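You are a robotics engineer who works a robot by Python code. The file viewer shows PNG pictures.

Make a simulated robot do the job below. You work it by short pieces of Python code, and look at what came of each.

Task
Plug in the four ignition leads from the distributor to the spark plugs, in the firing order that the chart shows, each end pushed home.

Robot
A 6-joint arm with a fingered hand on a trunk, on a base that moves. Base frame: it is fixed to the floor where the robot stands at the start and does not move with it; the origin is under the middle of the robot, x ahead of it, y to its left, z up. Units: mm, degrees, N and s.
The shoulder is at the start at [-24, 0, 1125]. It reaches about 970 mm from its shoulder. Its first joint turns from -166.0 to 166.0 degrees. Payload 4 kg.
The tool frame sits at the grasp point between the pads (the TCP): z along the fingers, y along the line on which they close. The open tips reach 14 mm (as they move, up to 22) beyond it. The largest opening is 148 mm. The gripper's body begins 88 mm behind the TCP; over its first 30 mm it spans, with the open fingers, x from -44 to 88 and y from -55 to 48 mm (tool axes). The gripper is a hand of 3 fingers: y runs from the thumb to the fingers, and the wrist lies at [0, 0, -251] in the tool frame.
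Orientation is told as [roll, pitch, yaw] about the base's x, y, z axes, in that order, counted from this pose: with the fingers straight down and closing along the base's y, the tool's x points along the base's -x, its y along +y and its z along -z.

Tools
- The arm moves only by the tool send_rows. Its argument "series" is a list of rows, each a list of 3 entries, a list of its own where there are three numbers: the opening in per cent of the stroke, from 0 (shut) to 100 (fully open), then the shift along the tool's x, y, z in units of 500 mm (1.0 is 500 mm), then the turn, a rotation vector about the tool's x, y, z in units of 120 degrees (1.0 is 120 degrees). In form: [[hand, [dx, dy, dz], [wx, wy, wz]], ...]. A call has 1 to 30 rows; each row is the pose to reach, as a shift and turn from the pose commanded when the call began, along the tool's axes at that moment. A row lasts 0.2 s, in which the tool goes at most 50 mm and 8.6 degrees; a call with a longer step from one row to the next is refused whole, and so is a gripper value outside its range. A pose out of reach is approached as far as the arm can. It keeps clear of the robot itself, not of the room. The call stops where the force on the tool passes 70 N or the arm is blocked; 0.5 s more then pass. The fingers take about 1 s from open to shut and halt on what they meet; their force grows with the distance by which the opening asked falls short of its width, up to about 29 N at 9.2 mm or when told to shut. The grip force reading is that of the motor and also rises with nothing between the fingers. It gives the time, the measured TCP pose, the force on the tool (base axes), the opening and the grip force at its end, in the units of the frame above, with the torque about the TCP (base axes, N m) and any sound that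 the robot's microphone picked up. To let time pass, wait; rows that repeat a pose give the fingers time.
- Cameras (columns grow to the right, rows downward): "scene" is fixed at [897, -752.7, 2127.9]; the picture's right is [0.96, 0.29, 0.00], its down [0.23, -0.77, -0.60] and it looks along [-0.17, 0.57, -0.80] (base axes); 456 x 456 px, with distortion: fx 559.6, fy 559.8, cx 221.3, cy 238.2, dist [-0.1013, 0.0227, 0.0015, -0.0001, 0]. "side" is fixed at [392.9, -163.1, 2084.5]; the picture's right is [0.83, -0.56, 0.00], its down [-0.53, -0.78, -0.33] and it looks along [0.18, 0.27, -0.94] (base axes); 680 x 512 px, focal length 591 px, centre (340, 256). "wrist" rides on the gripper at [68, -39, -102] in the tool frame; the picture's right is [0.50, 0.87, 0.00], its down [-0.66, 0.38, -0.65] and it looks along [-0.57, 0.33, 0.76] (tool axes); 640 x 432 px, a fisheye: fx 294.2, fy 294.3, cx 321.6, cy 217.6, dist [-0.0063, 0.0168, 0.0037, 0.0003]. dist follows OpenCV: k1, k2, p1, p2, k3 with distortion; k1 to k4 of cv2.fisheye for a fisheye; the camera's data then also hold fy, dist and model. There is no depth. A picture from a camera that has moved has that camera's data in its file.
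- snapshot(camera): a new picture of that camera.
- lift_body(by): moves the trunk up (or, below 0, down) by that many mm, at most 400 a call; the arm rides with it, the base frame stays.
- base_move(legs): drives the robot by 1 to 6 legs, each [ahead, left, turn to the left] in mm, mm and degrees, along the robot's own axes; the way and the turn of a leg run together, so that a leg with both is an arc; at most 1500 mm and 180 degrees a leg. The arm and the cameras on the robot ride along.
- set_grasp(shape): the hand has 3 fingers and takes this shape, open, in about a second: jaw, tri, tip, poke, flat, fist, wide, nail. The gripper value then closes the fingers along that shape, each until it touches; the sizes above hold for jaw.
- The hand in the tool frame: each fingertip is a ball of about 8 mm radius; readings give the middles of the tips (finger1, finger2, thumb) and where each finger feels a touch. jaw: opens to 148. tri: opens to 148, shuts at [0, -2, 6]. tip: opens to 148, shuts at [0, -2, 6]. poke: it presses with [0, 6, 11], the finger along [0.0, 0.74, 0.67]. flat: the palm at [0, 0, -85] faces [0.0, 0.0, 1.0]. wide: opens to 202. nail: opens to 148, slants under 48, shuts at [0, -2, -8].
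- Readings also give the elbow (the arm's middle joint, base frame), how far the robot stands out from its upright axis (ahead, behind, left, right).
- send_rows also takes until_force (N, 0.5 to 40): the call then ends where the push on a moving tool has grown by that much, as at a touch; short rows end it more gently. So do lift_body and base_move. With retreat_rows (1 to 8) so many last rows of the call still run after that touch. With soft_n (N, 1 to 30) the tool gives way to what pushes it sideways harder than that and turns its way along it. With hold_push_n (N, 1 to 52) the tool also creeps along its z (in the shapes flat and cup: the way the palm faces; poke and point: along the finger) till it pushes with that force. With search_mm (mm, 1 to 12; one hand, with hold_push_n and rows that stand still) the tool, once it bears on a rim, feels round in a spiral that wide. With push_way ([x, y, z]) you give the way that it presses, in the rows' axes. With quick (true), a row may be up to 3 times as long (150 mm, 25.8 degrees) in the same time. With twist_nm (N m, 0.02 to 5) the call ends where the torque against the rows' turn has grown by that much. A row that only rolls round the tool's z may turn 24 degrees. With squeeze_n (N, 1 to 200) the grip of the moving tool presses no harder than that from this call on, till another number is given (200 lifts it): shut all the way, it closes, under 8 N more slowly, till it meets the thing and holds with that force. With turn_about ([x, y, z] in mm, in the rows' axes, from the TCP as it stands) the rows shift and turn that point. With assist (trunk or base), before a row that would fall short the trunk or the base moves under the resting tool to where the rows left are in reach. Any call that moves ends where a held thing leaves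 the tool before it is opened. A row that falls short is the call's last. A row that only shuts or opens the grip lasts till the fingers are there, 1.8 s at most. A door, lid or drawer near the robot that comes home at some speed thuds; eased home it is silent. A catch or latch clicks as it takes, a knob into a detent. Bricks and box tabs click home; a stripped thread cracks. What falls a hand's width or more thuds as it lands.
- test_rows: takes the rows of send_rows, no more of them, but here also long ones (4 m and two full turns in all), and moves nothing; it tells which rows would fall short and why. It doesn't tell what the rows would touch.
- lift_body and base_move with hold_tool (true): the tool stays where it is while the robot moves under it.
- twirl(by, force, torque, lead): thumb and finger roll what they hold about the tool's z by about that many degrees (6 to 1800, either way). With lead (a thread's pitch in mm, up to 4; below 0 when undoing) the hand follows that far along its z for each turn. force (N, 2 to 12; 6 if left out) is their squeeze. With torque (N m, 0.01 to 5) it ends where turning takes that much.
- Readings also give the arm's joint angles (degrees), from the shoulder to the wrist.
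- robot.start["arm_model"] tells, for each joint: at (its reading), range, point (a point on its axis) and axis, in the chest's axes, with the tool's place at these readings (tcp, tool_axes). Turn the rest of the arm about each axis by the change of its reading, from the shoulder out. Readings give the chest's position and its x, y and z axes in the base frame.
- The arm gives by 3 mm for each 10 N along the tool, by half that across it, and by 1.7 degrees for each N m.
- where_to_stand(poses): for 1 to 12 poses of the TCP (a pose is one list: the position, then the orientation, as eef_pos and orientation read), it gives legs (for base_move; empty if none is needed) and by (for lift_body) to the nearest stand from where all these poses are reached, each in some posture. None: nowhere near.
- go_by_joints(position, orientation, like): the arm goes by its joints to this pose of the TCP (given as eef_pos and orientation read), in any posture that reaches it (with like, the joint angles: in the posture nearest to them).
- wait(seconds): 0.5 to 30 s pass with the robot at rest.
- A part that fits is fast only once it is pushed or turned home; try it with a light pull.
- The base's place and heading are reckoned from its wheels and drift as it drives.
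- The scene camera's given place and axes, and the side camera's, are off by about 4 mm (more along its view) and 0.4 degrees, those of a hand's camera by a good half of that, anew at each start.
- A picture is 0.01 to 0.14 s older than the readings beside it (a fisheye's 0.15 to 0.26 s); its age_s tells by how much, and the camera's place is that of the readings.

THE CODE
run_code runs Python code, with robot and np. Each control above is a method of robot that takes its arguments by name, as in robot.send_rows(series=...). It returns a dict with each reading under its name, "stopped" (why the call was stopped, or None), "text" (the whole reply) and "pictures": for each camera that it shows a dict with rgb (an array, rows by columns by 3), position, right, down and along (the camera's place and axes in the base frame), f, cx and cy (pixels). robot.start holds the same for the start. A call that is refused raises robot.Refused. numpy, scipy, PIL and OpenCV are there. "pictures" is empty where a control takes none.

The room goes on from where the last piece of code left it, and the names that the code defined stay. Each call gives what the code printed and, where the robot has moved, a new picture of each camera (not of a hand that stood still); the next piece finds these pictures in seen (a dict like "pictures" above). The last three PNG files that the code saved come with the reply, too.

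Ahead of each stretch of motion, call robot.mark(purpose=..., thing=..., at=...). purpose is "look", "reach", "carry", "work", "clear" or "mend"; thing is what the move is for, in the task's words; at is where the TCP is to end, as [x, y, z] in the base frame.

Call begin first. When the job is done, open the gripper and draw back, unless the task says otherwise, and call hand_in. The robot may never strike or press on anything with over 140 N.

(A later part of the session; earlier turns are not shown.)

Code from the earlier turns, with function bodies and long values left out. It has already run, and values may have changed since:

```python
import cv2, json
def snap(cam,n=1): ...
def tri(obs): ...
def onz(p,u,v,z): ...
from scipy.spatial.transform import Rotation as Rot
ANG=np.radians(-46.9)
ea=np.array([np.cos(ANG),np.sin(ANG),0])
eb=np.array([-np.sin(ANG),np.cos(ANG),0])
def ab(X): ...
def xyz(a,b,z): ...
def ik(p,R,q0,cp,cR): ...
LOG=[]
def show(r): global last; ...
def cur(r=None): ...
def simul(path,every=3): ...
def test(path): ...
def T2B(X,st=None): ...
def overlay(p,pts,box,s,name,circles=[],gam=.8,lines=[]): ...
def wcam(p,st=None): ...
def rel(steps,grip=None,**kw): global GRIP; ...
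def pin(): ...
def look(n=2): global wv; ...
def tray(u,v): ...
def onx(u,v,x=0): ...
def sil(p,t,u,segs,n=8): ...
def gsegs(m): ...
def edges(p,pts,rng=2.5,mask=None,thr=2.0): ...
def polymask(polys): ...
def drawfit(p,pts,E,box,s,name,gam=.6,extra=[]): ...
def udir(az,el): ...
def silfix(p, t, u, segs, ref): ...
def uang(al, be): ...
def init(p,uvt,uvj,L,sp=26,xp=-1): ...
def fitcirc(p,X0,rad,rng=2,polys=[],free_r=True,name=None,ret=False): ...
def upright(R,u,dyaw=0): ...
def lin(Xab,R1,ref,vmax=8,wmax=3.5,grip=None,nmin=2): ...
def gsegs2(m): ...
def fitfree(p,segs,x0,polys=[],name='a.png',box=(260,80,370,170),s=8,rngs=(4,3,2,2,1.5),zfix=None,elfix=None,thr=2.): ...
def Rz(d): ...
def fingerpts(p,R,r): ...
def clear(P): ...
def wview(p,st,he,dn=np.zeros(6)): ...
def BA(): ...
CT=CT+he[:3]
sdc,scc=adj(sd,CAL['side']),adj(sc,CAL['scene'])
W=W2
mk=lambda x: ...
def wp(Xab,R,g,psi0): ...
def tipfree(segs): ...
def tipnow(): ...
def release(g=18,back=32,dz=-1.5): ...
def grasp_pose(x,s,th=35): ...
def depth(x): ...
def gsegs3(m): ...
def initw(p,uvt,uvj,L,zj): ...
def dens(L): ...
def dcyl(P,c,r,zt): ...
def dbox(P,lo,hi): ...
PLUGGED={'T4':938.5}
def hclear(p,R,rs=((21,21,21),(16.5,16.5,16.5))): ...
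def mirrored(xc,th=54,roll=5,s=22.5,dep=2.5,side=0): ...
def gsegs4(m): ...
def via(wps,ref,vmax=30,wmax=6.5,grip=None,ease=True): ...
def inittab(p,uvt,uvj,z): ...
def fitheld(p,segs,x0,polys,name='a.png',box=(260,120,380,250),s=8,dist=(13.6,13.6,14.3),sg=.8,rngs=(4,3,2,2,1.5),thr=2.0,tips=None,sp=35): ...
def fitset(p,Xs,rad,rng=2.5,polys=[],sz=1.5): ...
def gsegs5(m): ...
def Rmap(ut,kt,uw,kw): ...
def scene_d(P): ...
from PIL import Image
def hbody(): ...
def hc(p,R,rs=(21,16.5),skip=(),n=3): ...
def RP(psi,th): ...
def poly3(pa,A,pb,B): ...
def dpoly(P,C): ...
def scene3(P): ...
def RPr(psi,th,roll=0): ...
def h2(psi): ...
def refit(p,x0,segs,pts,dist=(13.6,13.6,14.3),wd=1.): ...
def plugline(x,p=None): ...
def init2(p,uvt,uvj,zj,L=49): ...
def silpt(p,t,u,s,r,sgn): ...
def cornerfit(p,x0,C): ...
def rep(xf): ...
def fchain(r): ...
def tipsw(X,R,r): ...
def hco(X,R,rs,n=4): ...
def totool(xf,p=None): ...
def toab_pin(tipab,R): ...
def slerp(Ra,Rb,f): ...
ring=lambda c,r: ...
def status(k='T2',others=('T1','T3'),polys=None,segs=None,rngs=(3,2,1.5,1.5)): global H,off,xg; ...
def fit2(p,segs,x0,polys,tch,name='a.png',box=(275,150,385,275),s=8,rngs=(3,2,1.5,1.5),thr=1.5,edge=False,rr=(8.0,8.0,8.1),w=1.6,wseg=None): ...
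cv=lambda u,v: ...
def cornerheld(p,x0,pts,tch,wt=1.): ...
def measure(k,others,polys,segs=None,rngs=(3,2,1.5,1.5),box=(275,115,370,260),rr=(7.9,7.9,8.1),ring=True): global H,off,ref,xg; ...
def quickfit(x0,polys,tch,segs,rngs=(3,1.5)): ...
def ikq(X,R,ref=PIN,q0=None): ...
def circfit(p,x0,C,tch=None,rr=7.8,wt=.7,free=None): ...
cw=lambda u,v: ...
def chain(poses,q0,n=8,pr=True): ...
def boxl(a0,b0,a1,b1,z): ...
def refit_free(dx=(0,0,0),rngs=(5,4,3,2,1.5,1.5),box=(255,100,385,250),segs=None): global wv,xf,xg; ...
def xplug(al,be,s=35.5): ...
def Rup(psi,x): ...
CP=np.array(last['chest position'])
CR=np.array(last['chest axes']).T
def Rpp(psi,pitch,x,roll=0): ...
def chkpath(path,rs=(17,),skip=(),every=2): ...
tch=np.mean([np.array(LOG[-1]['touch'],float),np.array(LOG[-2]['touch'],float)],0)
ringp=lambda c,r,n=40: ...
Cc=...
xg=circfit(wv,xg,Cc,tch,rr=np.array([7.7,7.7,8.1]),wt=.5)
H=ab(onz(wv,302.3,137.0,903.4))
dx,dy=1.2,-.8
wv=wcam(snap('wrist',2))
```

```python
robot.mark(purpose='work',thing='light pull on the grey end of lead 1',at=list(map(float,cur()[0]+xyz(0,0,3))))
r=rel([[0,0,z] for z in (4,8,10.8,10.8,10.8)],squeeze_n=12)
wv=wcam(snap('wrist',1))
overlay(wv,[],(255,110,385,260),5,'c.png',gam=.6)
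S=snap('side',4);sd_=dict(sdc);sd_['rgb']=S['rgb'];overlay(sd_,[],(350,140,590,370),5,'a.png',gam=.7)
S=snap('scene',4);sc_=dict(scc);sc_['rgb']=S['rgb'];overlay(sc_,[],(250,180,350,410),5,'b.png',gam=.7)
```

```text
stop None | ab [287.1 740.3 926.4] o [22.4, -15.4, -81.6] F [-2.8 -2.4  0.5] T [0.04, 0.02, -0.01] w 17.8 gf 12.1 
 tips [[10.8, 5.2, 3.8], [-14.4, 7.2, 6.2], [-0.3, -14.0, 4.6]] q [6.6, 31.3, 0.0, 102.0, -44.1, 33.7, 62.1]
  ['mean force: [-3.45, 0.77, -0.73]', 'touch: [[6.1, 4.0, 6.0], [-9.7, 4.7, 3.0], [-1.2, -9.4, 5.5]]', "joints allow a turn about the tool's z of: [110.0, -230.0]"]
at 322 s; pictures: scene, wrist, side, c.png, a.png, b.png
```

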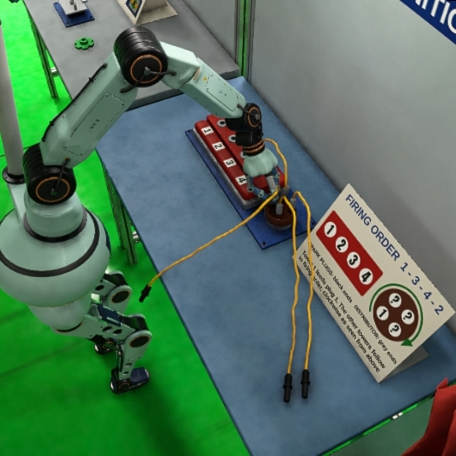

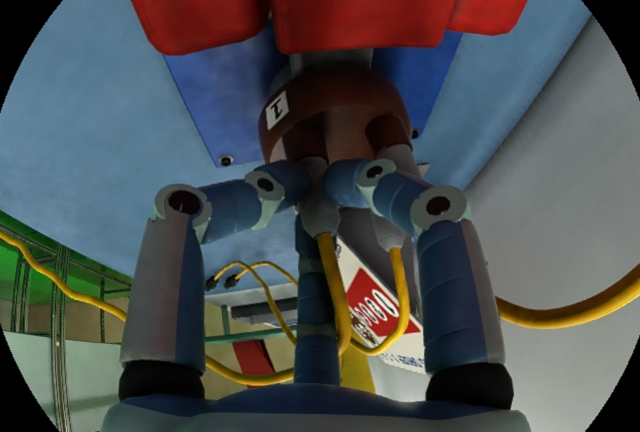

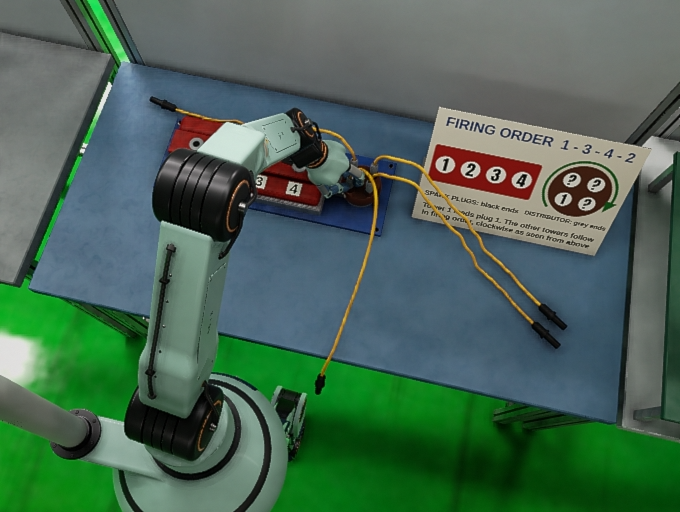

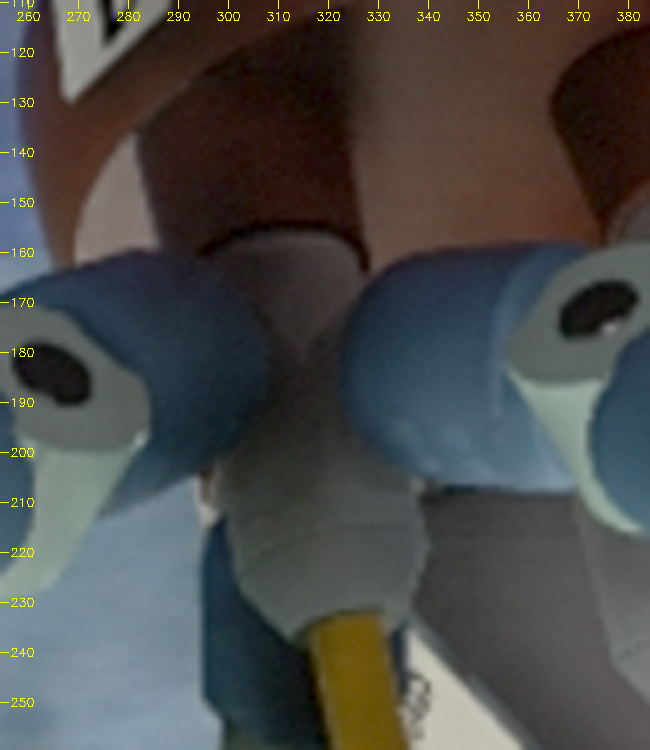

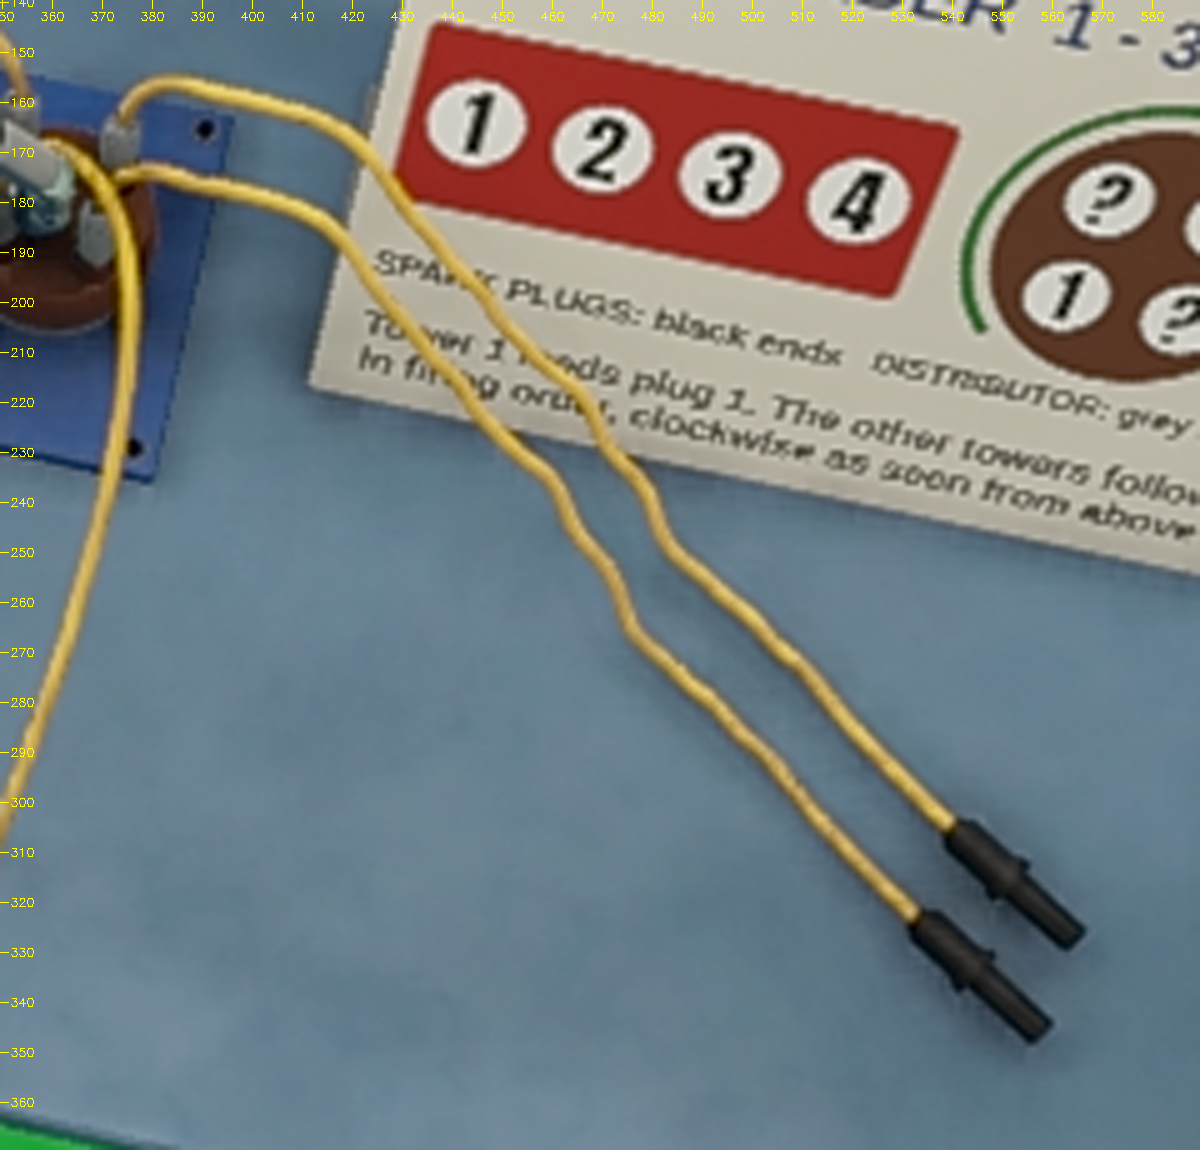

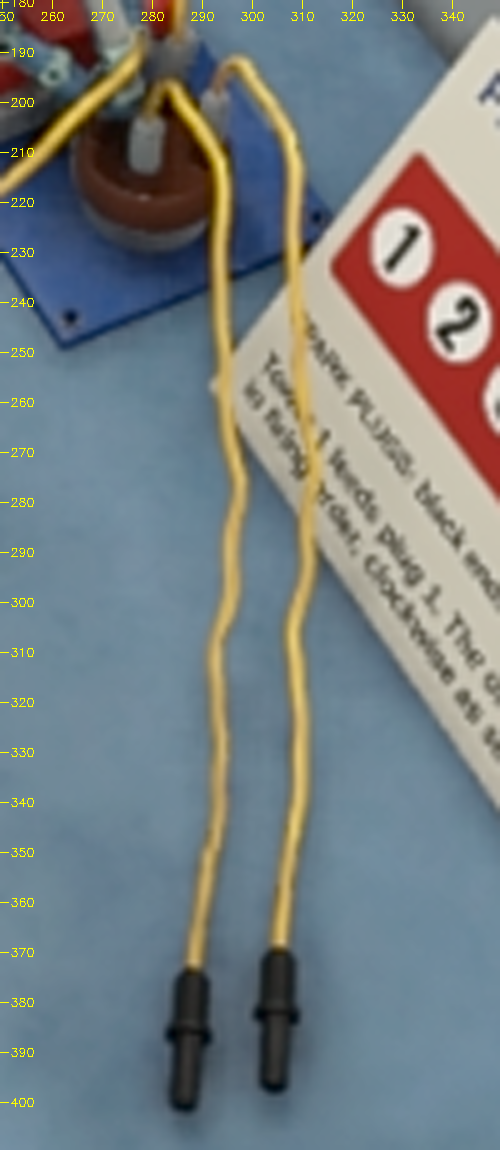

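```python
r=rel([[0,0,z] for z in (1.6,1.6,1.6)])
ok=r['ft_force'][2]<-1.5
if ok:
    robot.mark(purpose='clear',thing='grey end of lead 1',at=list(map(float,cur()[0]+xyz(-3,-15,95))))
    r=rel([[0,0,-1.6],[0,0,-1.6],[0,0,6],[0,0,20],[0,0,42],[0,-2,66],[-1,-8,86],[-3,-15,95]],grip=[18,18,18,18,19,20,21,21])
    PLUGGED['T1']=938.5
    S=snap('side',4);sd_=dict(sdc);sd_['rgb']=S['rgb'];overlay(sd_,[],(280,330,380,430),8,'a.png',gam=.7)
    S=snap('scene',4);sc_=dict(scc);sc_['rgb']=S['rgb'];overlay(sc_,[],(110,240,200,330),9,'b.png',gam=.7)
    wv=wcam(snap('wrist',1));overlay(wv,[],(220,30,420,230),4,'c.png',gam=.7)
```

```text
stop None | ab [287.3 740.4 926.6] o [22.4, -15.4, -81.6] F [-3.3 -1.8 -2. ] T [0.06, 0.02, -0.04] w 17.8 gf 12.0 
 tips [[10.8, 5.2, 3.8], [-14.4, 7.2, 6.2], [-0.3, -14.0, 4.6]] q [6.6, 31.3, 0.0, 101.9, -43.9, 33.8, 61.9]
  ['mean force: [-3.93, 1.29, -1.75]', 'touch: [[5.9, 3.8, 5.3], [-10.1, 4.6, 2.8], [-1.5, -8.7, 6.2]]', "joints allow a turn about the tool's z of: [110.0, -230.0]"]
stop None | ab [ 283.2  724.7 1023.8] o [22.4, -15.4, -81.6] F [ 0.  -0.1  0.2] T [0.0, -0.02, 0.01] w 30.1 gf 0.1 
 tips [[20.1, 11.8, 5.6], [-21.6, 12.8, 5.2], [-0.2, -24.1, 5.6]] q [6.7, 20.2, 0.0, 102.3, -35.2, 42.0, 50.8]
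  ["joints allow a turn about the tool's z of: [120.0, -220.0]"]
at 329 s; pictures: scene, wrist, side, a.png, b.png, c.png
```

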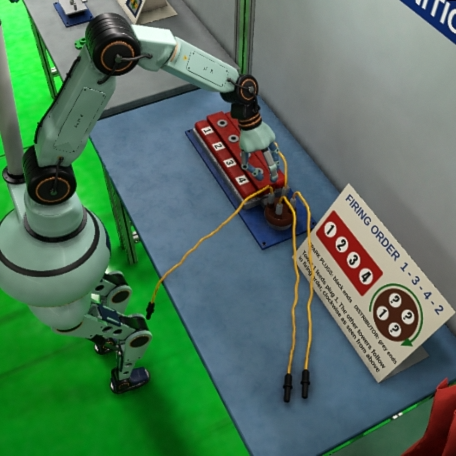

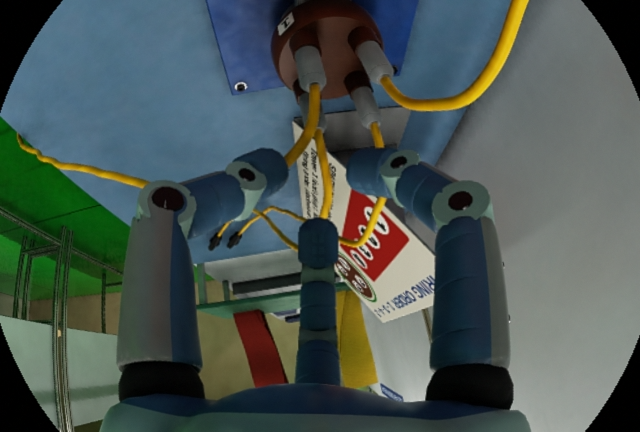

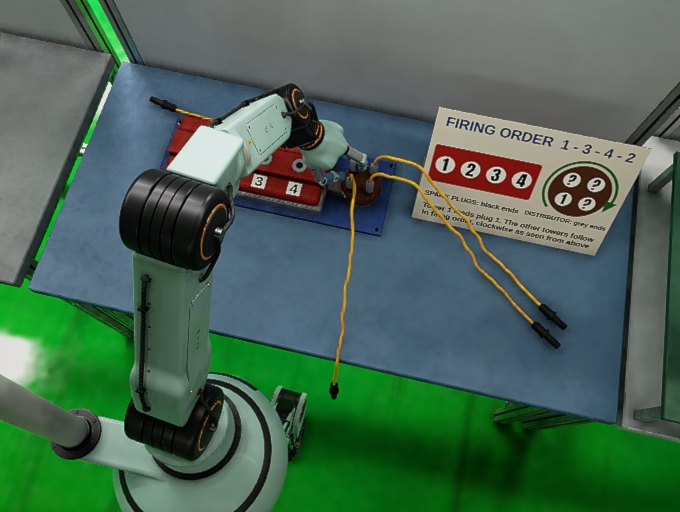

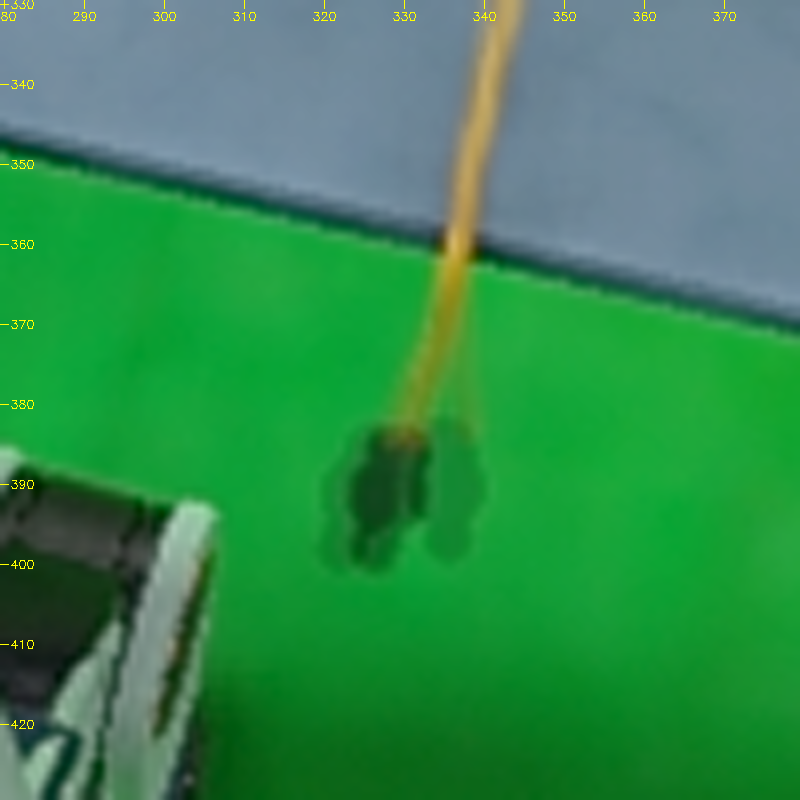

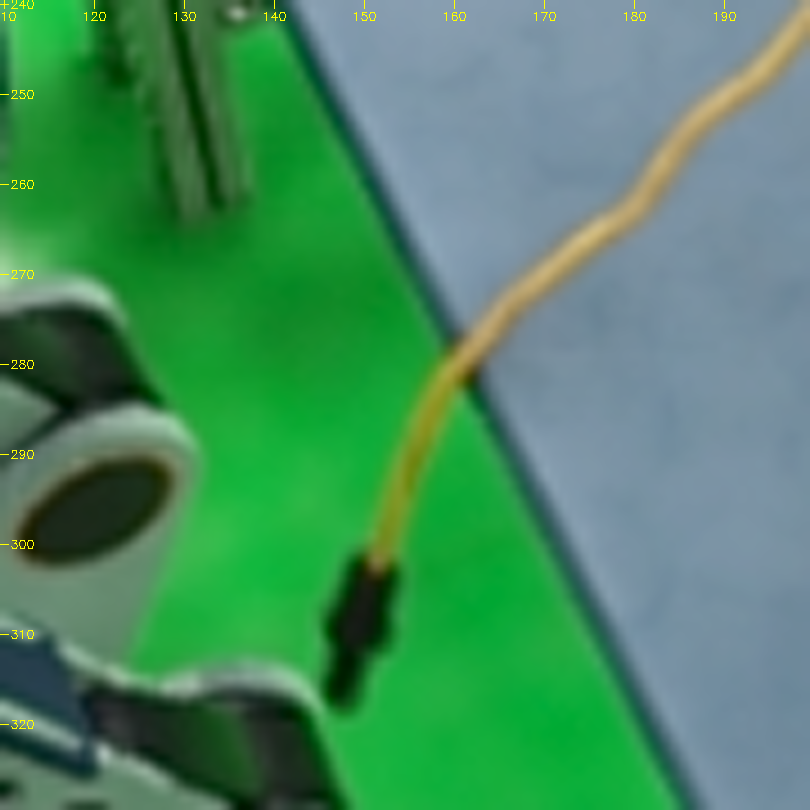

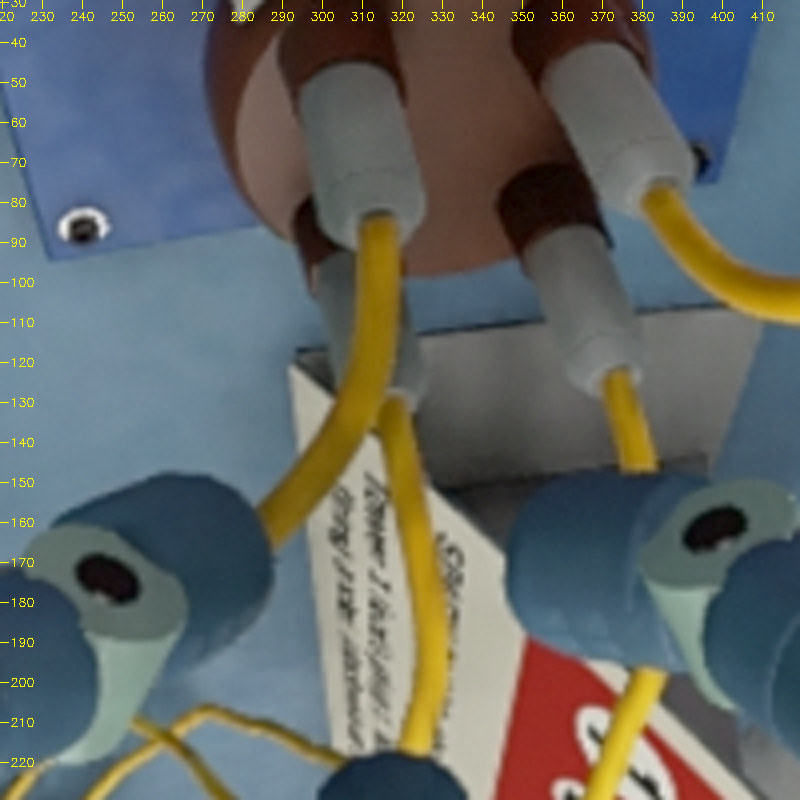

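```python
show(robot.wait(seconds=6))
ims=[snap('side',1)['rgb'] for i in range(4)]
Image.fromarray(cv2.resize(np.hstack([im[365:410,310:350] for im in ims]),None,fx=7,fy=7,interpolation=cv2.INTER_CUBIC)).save('c.png')
sd_=dict(sdc);sd_['rgb']=np.mean(ims,0).astype(np.uint8);overlay(sd_,[],(300,345,360,410),13,'a.png',gam=.7)
S=snap('scene',4);sc_=dict(scc);sc_['rgb']=S['rgb'];overlay(sc_,[],(125,265,185,330),13,'b.png',gam=.7)
print(last['text'])
```

```text
stop None | ab [ 283.2  724.9 1023.6] o [22.4, -15.4, -81.6] F [ 0.2 -0.1  0.6] T [-0.02, -0.01, 0.0] w 29.9 gf 0.1 
 tips [[20.1, 11.8, 5.6], [-21.2, 12.7, 5.7], [-0.2, -24.1, 5.6]] q [6.7, 20.2, 0.0, 102.3, -35.2, 42.0, 50.8]
  ['mean force: [0.04, -0.01, -0.04]']
time_s: 334.7
eef_pos: [722.8, 288.5, 1023.6]
orientation: [22.4, -15.4, -81.6]
ft_force: [0.1, -0.2, 0.6]
mean force: [0.04, -0.01, -0.04]
wrist_torque: [-0.02, -0.01, 0.0]
gripper_width: 29.9
gripper_force: 0.1
shape: jaw
fingertips: [[20.1, 11.8, 5.6], [-21.2, 12.7, 5.7], [-0.2, -24.1, 5.6]]
joint angles: [6.7, 20.2, 0.0, 102.3, -35.2, 42.0, 50.8]
elbow: [389.0, 162.9, 1440.3]
trunk travel left (down, up): [-275.0, 42.0]
robot x, y, heading: [244.7, 50.5, 44.2]
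stands out: [568.0, 278.0, 368.0, 260.0]
chest position: [202.8, 11.6, 1128.8]
chest axes: [[0.7146, 0.687, -0.1322], [-0.6931, 0.7209, 0.0], [0.0953, 0.0916, 0.9912]]
at 335 s; pictures: scene, wrist, side, c.png, a.png, b.png
```

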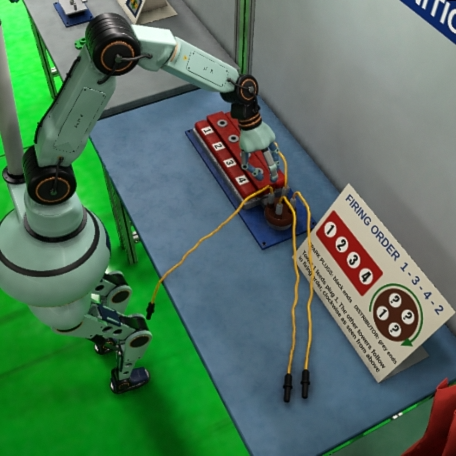

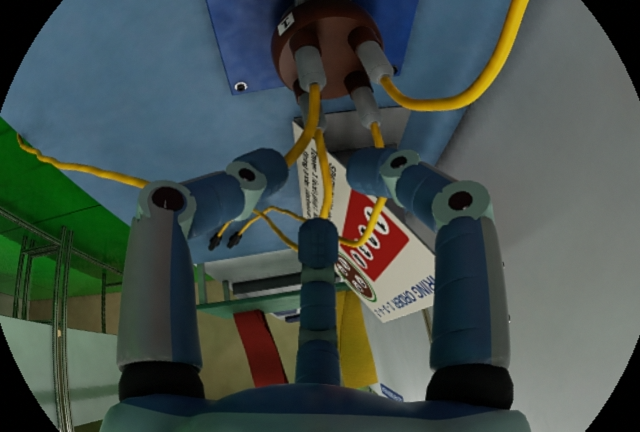

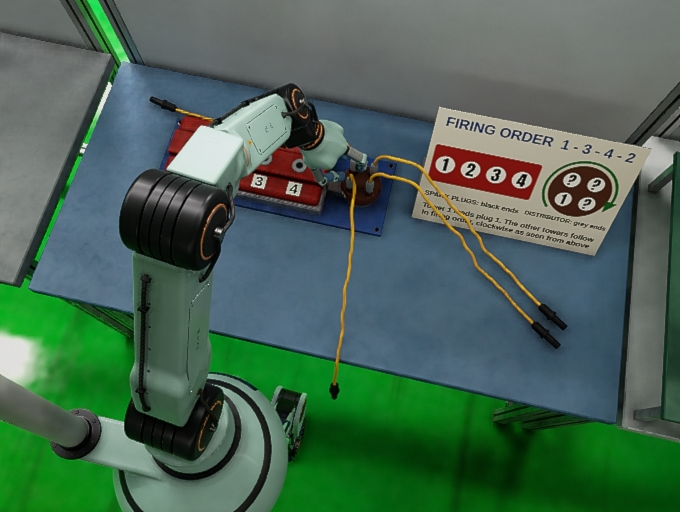

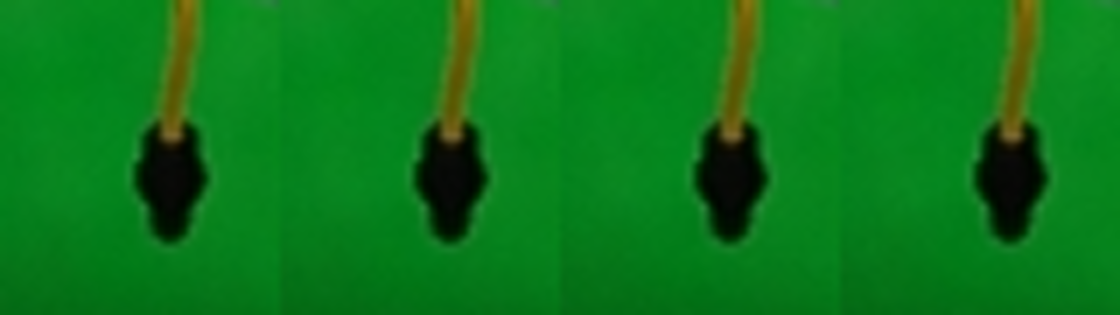

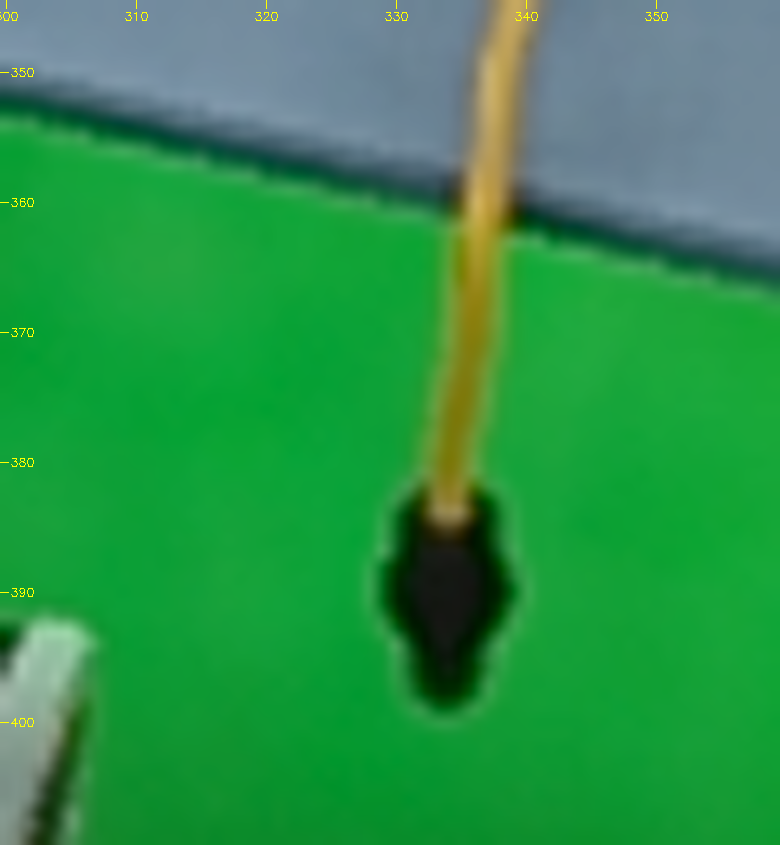

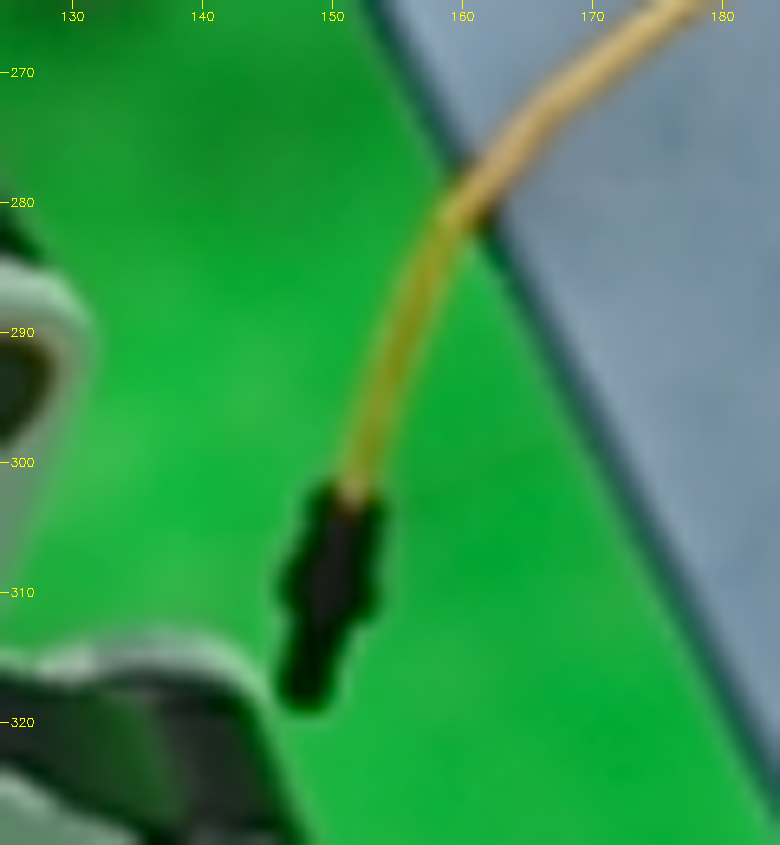

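```python
Q=[]
for (u1,v1),(u2,v2) in [((334,384.2),(151.6,303.2)),((333.9,390),(149.8,309.8)),((333.8,396.5),(147.9,317.3)),((336.7,360.5),(161,279.3))]:
    X,e=tri([(sd_,u1,v1),(sc_,u2,v2)]);Q.append(ab(X));print(ab(X).round(1),e)
d=Q[2]-Q[0];print(np.linalg.norm(d),np.degrees(np.arctan2(d[1],d[0])),np.degrees(np.arcsin(d[2]/np.linalg.norm(d))))
print(ab(np.array(last['chest position'])),ab(np.array(last['elbow'])))
print(robot.start['arm_model'])
```

```text
[350.8 330.8 721.5] [0.0, 0.0]
[352.7 321.4 693.1] [0.1, 0.1]
[355.  310.6 659.6] [0.5, 0.5]
[348.  369.4 819.3] [0.1, 0.1]
65.2184272765313 -78.24340833374661 -71.55332812083809
[ 130.1  156.  1128.8] [ 146.9  395.3 1440.3]
{'at': [-2.57, -5.73, 0.0, 117.51, -0.39, 60.62, -87.26], 'range': [[-164.0, 164.0], [-84.0, 118.0], [0.0, 0.0], [2.0, 147.0], [-164.0, 164.0], [-115.0, 115.0], [-172.0, 172.0]], 'point': [[30.0, 0.0, -167.5], [30.0, 0.0, 0.0], [18.8, -0.5, 111.8], [30.4, 0.0, 376.3], [147.1, 5.3, 370.6], [365.1, 15.0, 283.4], [374.4, 15.0, 214.0]], 'axis': [[0.0, 0.0, -1.0], [-0.0448, 0.999, 0.0], [0.0, 0.0, 0.0], [-0.0448, 0.999, 0.0], [0.9277, 0.0416, -0.3711], [-0.0474, 0.9989, -0.0063], [0.1324, 0.0, -0.9912]], 'slides': [False, False, False, False, False, False, False], 'tcp': [398.3, 15.0, 34.9], 'tool_axes': [[-0.9912, -0.0001, -0.1324], [-0.0001, 1.0, 0.0], [0.1324, 0.0, -0.9912]]}
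at 335 s; pictures: none, as the robot has not moved
```

```python
Ub=xyz(*(d/np.linalg.norm(d)));Xp=Q[0]+d/np.linalg.norm(d)*12
def Rhang(psi,tilt):
    "tool z down, leaning by tilt toward +b; thumb toward psi"
    R=RP(psi,90);return Rot.from_rotvec(ea*np.radians(tilt)).as_matrix()@R
p0,Rc=cur()
for ps,tl in ((278,12),(300,12),(338,12)):
    R=Rhang(ps,tl);print(ab(R[:,2]).round(2),ab(-R[:,1]).round(2));pg=xyz(*Xp)-R@np.array([0,2,4.])
    ut=R.T@Ub;print(ps,'al,be',np.degrees(np.arctan2(-ut[1],ut[2])).round(),np.degrees(np.arcsin(ut[0])).round(),'cam',ab(pg+R@CT).round())
    path=via([((310,520,990),slerp(Rc,R,.5)),(ab(pg-R[:,2]*200),R),(ab(pg),R)],np.zeros(3),vmax=45,wmax=7.5)
    simul(path,4);test(path)
```

```text
[-0.   0.2 -1. ] [ 0.1 -1.  -0.2]
278 al,be 30.0 0.0 cam [287. 257. 802.]
0 [ 285.  708. 1022.] [  8.  18.   0. 106. -35.  40.  48.] 0.0
4 [307. 537. 994.] [ 24.   1.   0. 137. -14.  18.   3.] 0.0
6 [321. 453. 976.] [ 38.  -3.   0. 147.  19.  16. -48.] 3.4
7 [328. 411. 968.] [ 48.  -2.   0. 147.  27.  21. -66.] 18.4
8 [336. 369. 958.] [ 58.   0.   0. 147.  32.  27. -84.] 29.3
9 [343. 328. 945.] [  69.    4.    0.  147.   36.   30. -102.] 35.2
10 [350. 290. 925.] [  79.   10.    0.  147.   39.   31. -120.] 34.4
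11 [352. 283. 884.] [  79.   20.    0.  147.   50.   25. -136.] 32.4
12 [352. 287. 840.] [  78.   29.    0.  147.   73.   20. -158.] 30.1
13 [352. 294. 798.] [  73.   35.    0.  147.   92.   18. -172.] 28.9
14 [352. 307. 756.] [  69.   43.    0.  141.   95.   18. -172.] 39.1
15 [352. 318. 727.] [  66.   49.    0.  138.   98.   18. -172.] 43.8
16 [352. 324. 714.] [  65.   51.    0.  136.   99.   18. -172.] 45.5
rows 17 max joint step 26.5
would fall short: row 7, 8, 9, 10, 11, 12, 13, 14, 15, 16, 17 (row 7: joint 3 at its end (1 is at the shoulder); short by 12.0 mm and 1.0 degrees; another posture of the arm reaches the last pose; with assist the robot looks for a place from which the rows are in reach)
fingertips at the last pose, as now bent (base frame): [[471.0, -12.0, 707.0], [503.0, -38.0, 709.0], [465.0, -52.0, 700.0]]
[-0.   0.2 -1. ] [ 0.5 -0.8 -0.2]
300 al,be 28.0 11.0 cam [310. 237. 798.]
0 [ 285.  709. 1022.] [  8.  18.   0. 106. -35.  40.  48.] 0.0
4 [306. 546. 996.] [ 23.   1.   0. 137. -17.  17.  -2.] 0.0
6 [319. 466. 979.] [ 36.  -4.   0. 147.  20.  13. -59.] 0.6
7 [326. 426. 971.] [ 45.  -3.   0. 147.  28.  20. -78.] 15.3
8 [333. 387. 962.] [ 54.  -1.   0. 147.  33.  25. -96.] 26.6
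9 [340. 347. 952.] [  65.    2.    0.  147.   36.   29. -113.] 33.7
10 [348. 309. 937.] [  74.    7.    0.  147.   38.   31. -131.] 35.6
11 [352. 284. 914.] [  80.   13.    0.  147.   41.   30. -147.] 32.0
12 [353. 284. 875.] [  79.   22.    0.  147.   54.   24. -162.] 31.9
13 [353. 288. 834.] [  75.   29.    0.  147.   68.   19. -172.] 31.4
14 [353. 296. 793.] [  70.   35.    0.  144.   73.   16. -172.] 42.2
15 [353. 308. 754.] [  67.   43.    0.  139.   76.   15. -172.] 51.4
16 [353. 318. 727.] [  64.   48.    0.  135.   79.   15. -172.] 55.8
17 [353. 325. 714.] [  62.   50.    0.  133.   80.   15. -172.] 57.3
rows 18 max joint step 30.0
would fall short: row 7, 8, 9, 10, 11, 12, 13, 14, 15, 16, 17, 18 (row 7: joint 3 at its end (1 is at the shoulder); short by 6.0 mm and 1.0 degrees; another posture of the arm reaches the last pose; with assist the robot looks for a place from which the rows are in reach)
fingertips at the last pose, as now bent (base frame): [[464.0, -16.0, 706.0], [503.0, -29.0, 710.0], [473.0, -56.0, 701.0]]
[ 0.   0.2 -1. ] [ 0.9 -0.4 -0.1]
338 al,be 16.0 26.0 cam [363. 226. 796.]
0 [ 284.  714. 1023.] [  7.  18.   0. 105. -35.  40.  48.] 0.0
4 [ 299.  596. 1006.] [ 17.   4.   0. 130. -31.  20.  11.] 0.0
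8 [320. 459. 978.] [ 39.  -3.   0. 147.  30.  15. -96.] 7.8
9 [328. 417. 970.] [  49.   -2.    0.  147.   35.   22. -116.] 21.2
10 [336. 375. 960.] [  59.    0.    0.  147.   38.   27. -135.] 30.4
11 [343. 335. 948.] [  69.    4.    0.  147.   39.   31. -155.] 34.8
12 [350. 303. 934.] [  77.    8.    0.  147.   40.   32. -171.] 34.4
13 [353. 286. 918.] [  76.   11.    0.  147.   35.   29. -172.] 34.4
14 [353. 284. 884.] [  72.   16.    0.  147.   35.   22. -172.] 40.0
15 [353. 288. 841.] [  67.   24.    0.  147.   40.   14. -172.] 49.2
16 [353. 296. 798.] [  63.   32.    0.  143.   43.   11. -172.] 60.0
17 [353. 308. 756.] [  59.   41.    0.  138.   46.    9. -172.] 68.3
18 [353. 319. 728.] [  57.   46.    0.  134.   49.    9. -172.] 72.2
19 [353. 326. 714.] [  55.   49.    0.  132.   50.    8. -172.] 73.6
rows 20 max joint step 33.9
would fall short: row 9, 10, 11, 12, 13, 14, 15, 16, 17, 18, 19, 20 (row 9: joint 3 at its end (1 is at the shoulder); short by 23.0 mm and 4.0 degrees; another posture of the arm reaches the last pose; with assist the robot looks for a place from which the rows are in reach)
fingertips at the last pose, as now bent (base frame): [[459.0, -30.0, 703.0], [496.0, -15.0, 711.0], [490.0, -56.0, 704.0]]
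at 335 s; pictures: scene, wrist, side
```

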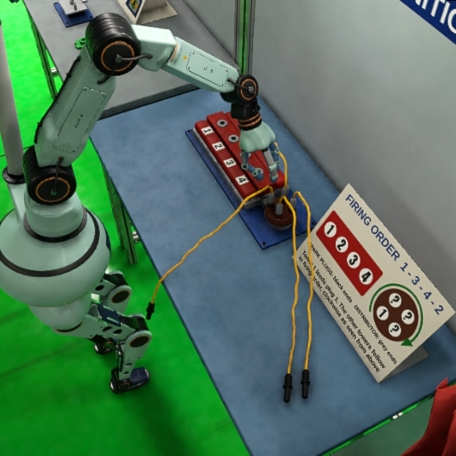

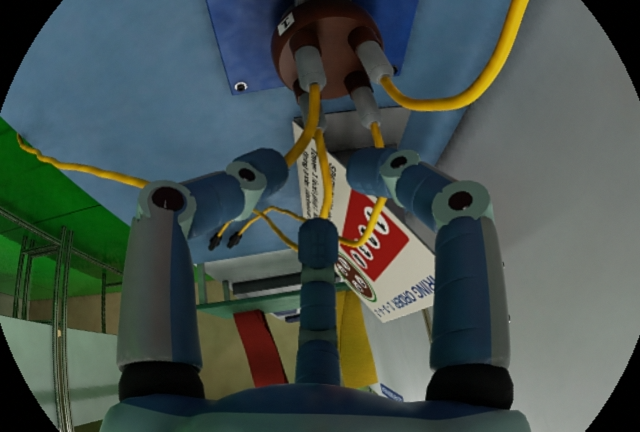

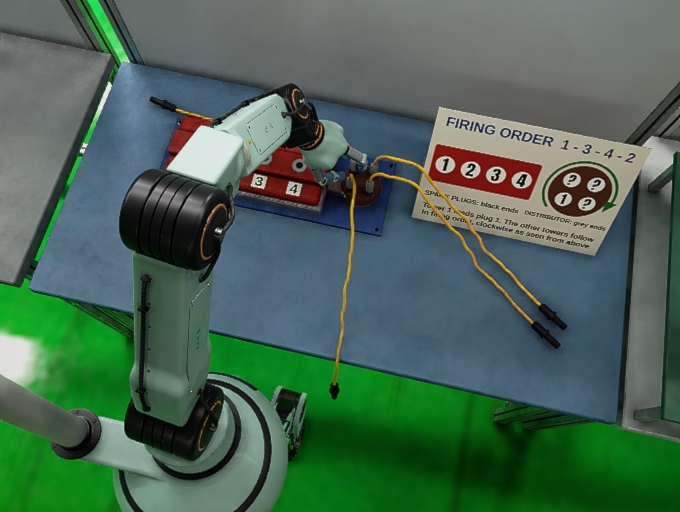

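```python
overlay(sc_,[],(0,130,230,420),4,'a.png',gam=.7)
overlay(sd_,[],(0,260,360,512),3,'b.png',gam=.7)
for uv in [(125,380),(133,262),(110,296)]:print(uv,ab(onz(sc_,*uv,0)).round(),ab(onz(sc_,*uv,40)).round())
for uv in [(160,338),(150,345),(290,450),(500,420)]:print(uv,ab(onz(sd_,*uv,0)).round())
print(ab(np.array([244.7,50.5,0])),ANG,np.degrees(np.arctan2(eb[1],eb[0])))
for l in LOG[:8]:print(l.get('robot x, y, heading'),l.get('stands out'))
R=Rhang(278,12);pg=xyz(*Xp)-R@np.array([0,2,4.])
for sh in (60,100,140,180,220):
    cp=CP-ea*sh;print(sh)
    for ps in (250,278):
        R=Rhang(ps,12);q=np.array([60,20,0,130,40,30,-120.]);o=[]
        for h in (200,120,50,0):
            q,e=ik(pg-R[:,2]*h,R,q,cp,CR);o.append((q.round().astype(int).tolist(),round(e,1)))
        print(' ',ps,o)
```

```text
(125, 380) [218. 197.   0.] [235. 196.  40.]
(133, 262) [-305.  430.    0.] [-277.  425.   40.]
(110, 296) [-179.  274.    0.] [-154.  271.   40.]
(160, 338) [-311.  431.    0.]
(150, 345) [-338.  399.    0.]
(290, 450) [235. 169.   0.]
(500, 420) [908. 426.   0.]
[130.3 213.2   0. ] -0.8185594191853406 43.099999999999994
[244.5, 50.3, 44.2] [428.0, 278.0, 368.0, 260.0]
[244.7, 50.5, 44.2] [452.0, 278.0, 368.0, 315.0]
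[244.7, 50.5, 44.2] [451.0, 278.0, 368.0, 315.0]
[244.7, 50.5, 44.2] [455.0, 278.0, 368.0, 303.0]
[244.7, 50.5, 44.2] [455.0, 278.0, 368.0, 304.0]
[244.7, 50.5, 44.2] [455.0, 278.0, 368.0, 304.0]
[244.7, 50.5, 44.2] [454.0, 278.0, 368.0, 302.0]
[244.7, 50.5, 44.2] [454.0, 278.0, 368.0, 302.0]
60
  250 [([83, 16, 0, 145, 52, 25, -111], np.float64(0.0)), ([78, 31, 0, 145, 91, 19, -147], np.float64(0.0)), ([73, 44, 0, 140, 119, 21, -172], np.float64(0.8)), ([71, 53, 0, 135, 121, 22, -172], np.float64(9.0))]
  278 [([83, 16, 0, 145, 52, 25, -139], np.float64(0.0)), ([78, 31, 0, 144, 88, 19, -172], np.float64(1.7)), ([73, 44, 0, 136, 92, 18, -172], np.float64(19.5)), ([70, 52, 0, 130, 95, 18, -172], np.float64(28.4))]
100
  250 [([84, 19, 0, 139, 46, 27, -106], np.float64(0.0)), ([79, 33, 0, 138, 75, 20, -132], np.float64(0.0)), ([75, 45, 0, 134, 103, 19, -157], np.float64(0.0)), ([73, 53, 0, 130, 117, 21, -169], np.float64(0.0))]
  278 [([84, 19, 0, 139, 46, 27, -134], np.float64(0.0)), ([79, 33, 0, 138, 75, 20, -160], np.float64(0.0)), ([75, 45, 0, 132, 90, 19, -172], np.float64(8.4)), ([72, 53, 0, 126, 93, 18, -172], np.float64(16.9))]
140
  250 [([85, 23, 0, 131, 42, 30, -101], np.float64(0.0)), ([80, 35, 0, 131, 62, 22, -119], np.float64(0.0)), ([77, 46, 0, 127, 85, 19, -140], np.float64(0.0)), ([74, 54, 0, 124, 99, 19, -153], np.float64(0.0))]
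  278 [([85, 23, 0, 131, 42, 30, -129], np.float64(0.0)), ([80, 35, 0, 131, 62, 22, -147], np.float64(0.0)), ([77, 46, 0, 127, 85, 19, -168], np.float64(0.0)), ([74, 54, 0, 122, 91, 19, -172], np.float64(5.4))]
180
  250 [([85, 27, 0, 124, 38, 33, -97], np.float64(0.0)), ([81, 38, 0, 123, 52, 25, -109], np.float64(0.0)), ([78, 48, 0, 120, 69, 21, -124], np.float64(0.0)), ([76, 55, 0, 117, 81, 19, -135], np.float64(0.0))]
  278 [([85, 27, 0, 124, 38, 33, -125], np.float64(0.0)), ([81, 38, 0, 123, 52, 25, -137], np.float64(0.0)), ([78, 48, 0, 120, 69, 21, -152], np.float64(0.0)), ([76, 55, 0, 117, 81, 19, -163], np.float64(0.0))]
220
  250 [([86, 31, 0, 116, 34, 36, -93], np.float64(0.0)), ([82, 41, 0, 115, 44, 28, -102], np.float64(0.0)), ([79, 50, 0, 112, 56, 23, -112], np.float64(0.0)), ([77, 57, 0, 109, 65, 21, -119], np.float64(0.0))]
  278 [([86, 31, 0, 116, 34, 36, -121], np.float64(0.0)), ([82, 41, 0, 115, 44, 28, -130], np.float64(0.0)), ([79, 50, 0, 112, 56, 23, -140], np.float64(0.0)), ([77, 57, 0, 109, 65, 21, -147], np.float64(0.0))]
at 335 s; pictures: a.png, b.png
```

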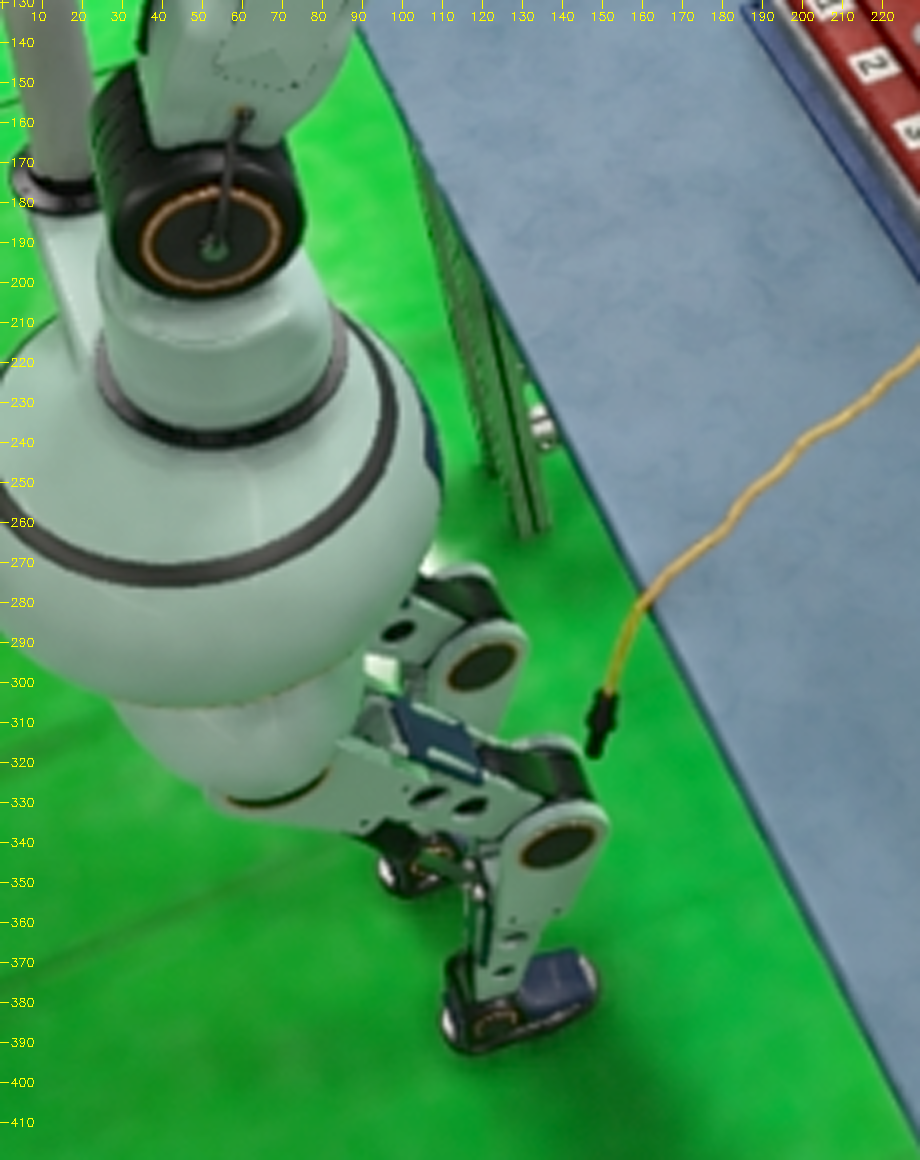

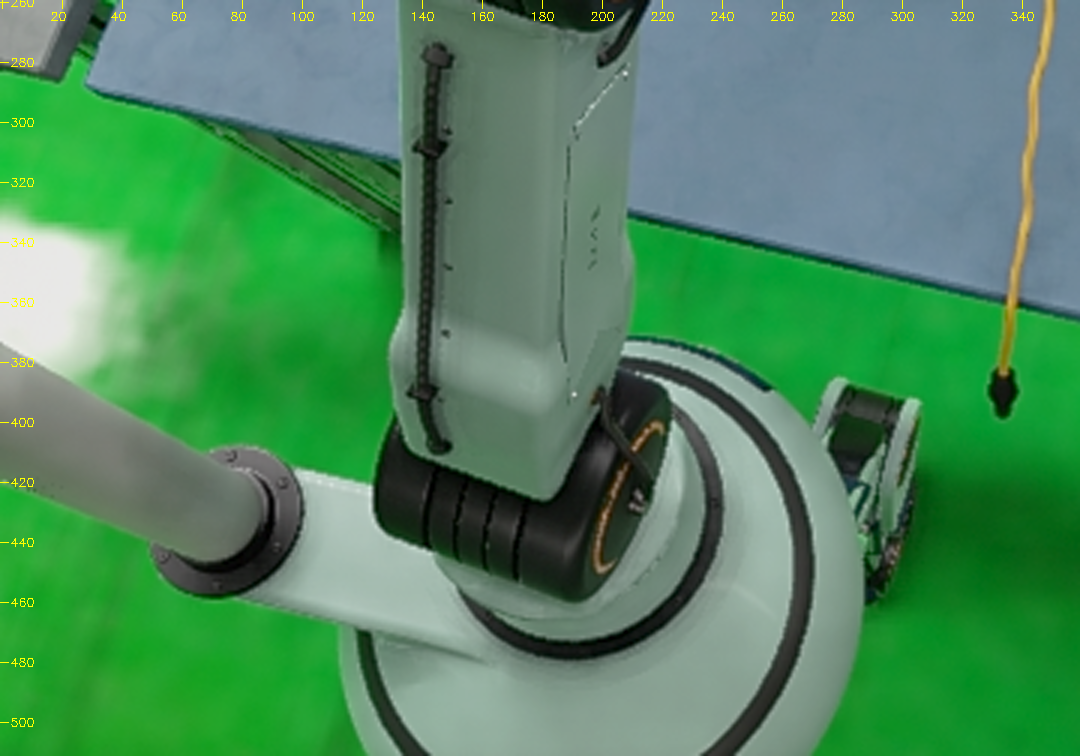

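```python
robot.mark(purpose='reach',thing='black end of lead 1',at=list(map(float,cur()[0]-ea*210)))
r=show(robot.base_move(legs=[[-4,210,0]]))
print(r['robot x, y, heading'],ab(np.array(r['robot x, y, heading'][:2]+[0])),ab(np.array(r['chest position'])))
CP=np.array(last['chest position']);CR=np.array(last['chest axes']).T
wv=wcam(snap('wrist',2))
overlay(wv,[xyz(*ab(W[k])) for k in ('P1','P2','P3','P4')],(0,0,640,432),2,'a.png',gam=.7)
```

```text
stop None | ab [  73.5  718.7 1022.8] o [22.5, -15.4, -81.4] F [-0.3 -0.4 -1.3] T [0.02, -0.01, 0.02] w 29.9 gf 0.0 
 tips [[20.1, 11.8, 5.6], [-21.2, 12.7, 5.7], [-0.2, -24.1, 5.6]] q [6.7, 20.2, 0.0, 102.3, -35.2, 42.0, 50.8]
[98.2, 199.8, 43.9] [-78.8 208.2   0. ] [ -77.5  149.6 1129.7]
at 337 s; pictures: scene, wrist, side, a.png
```

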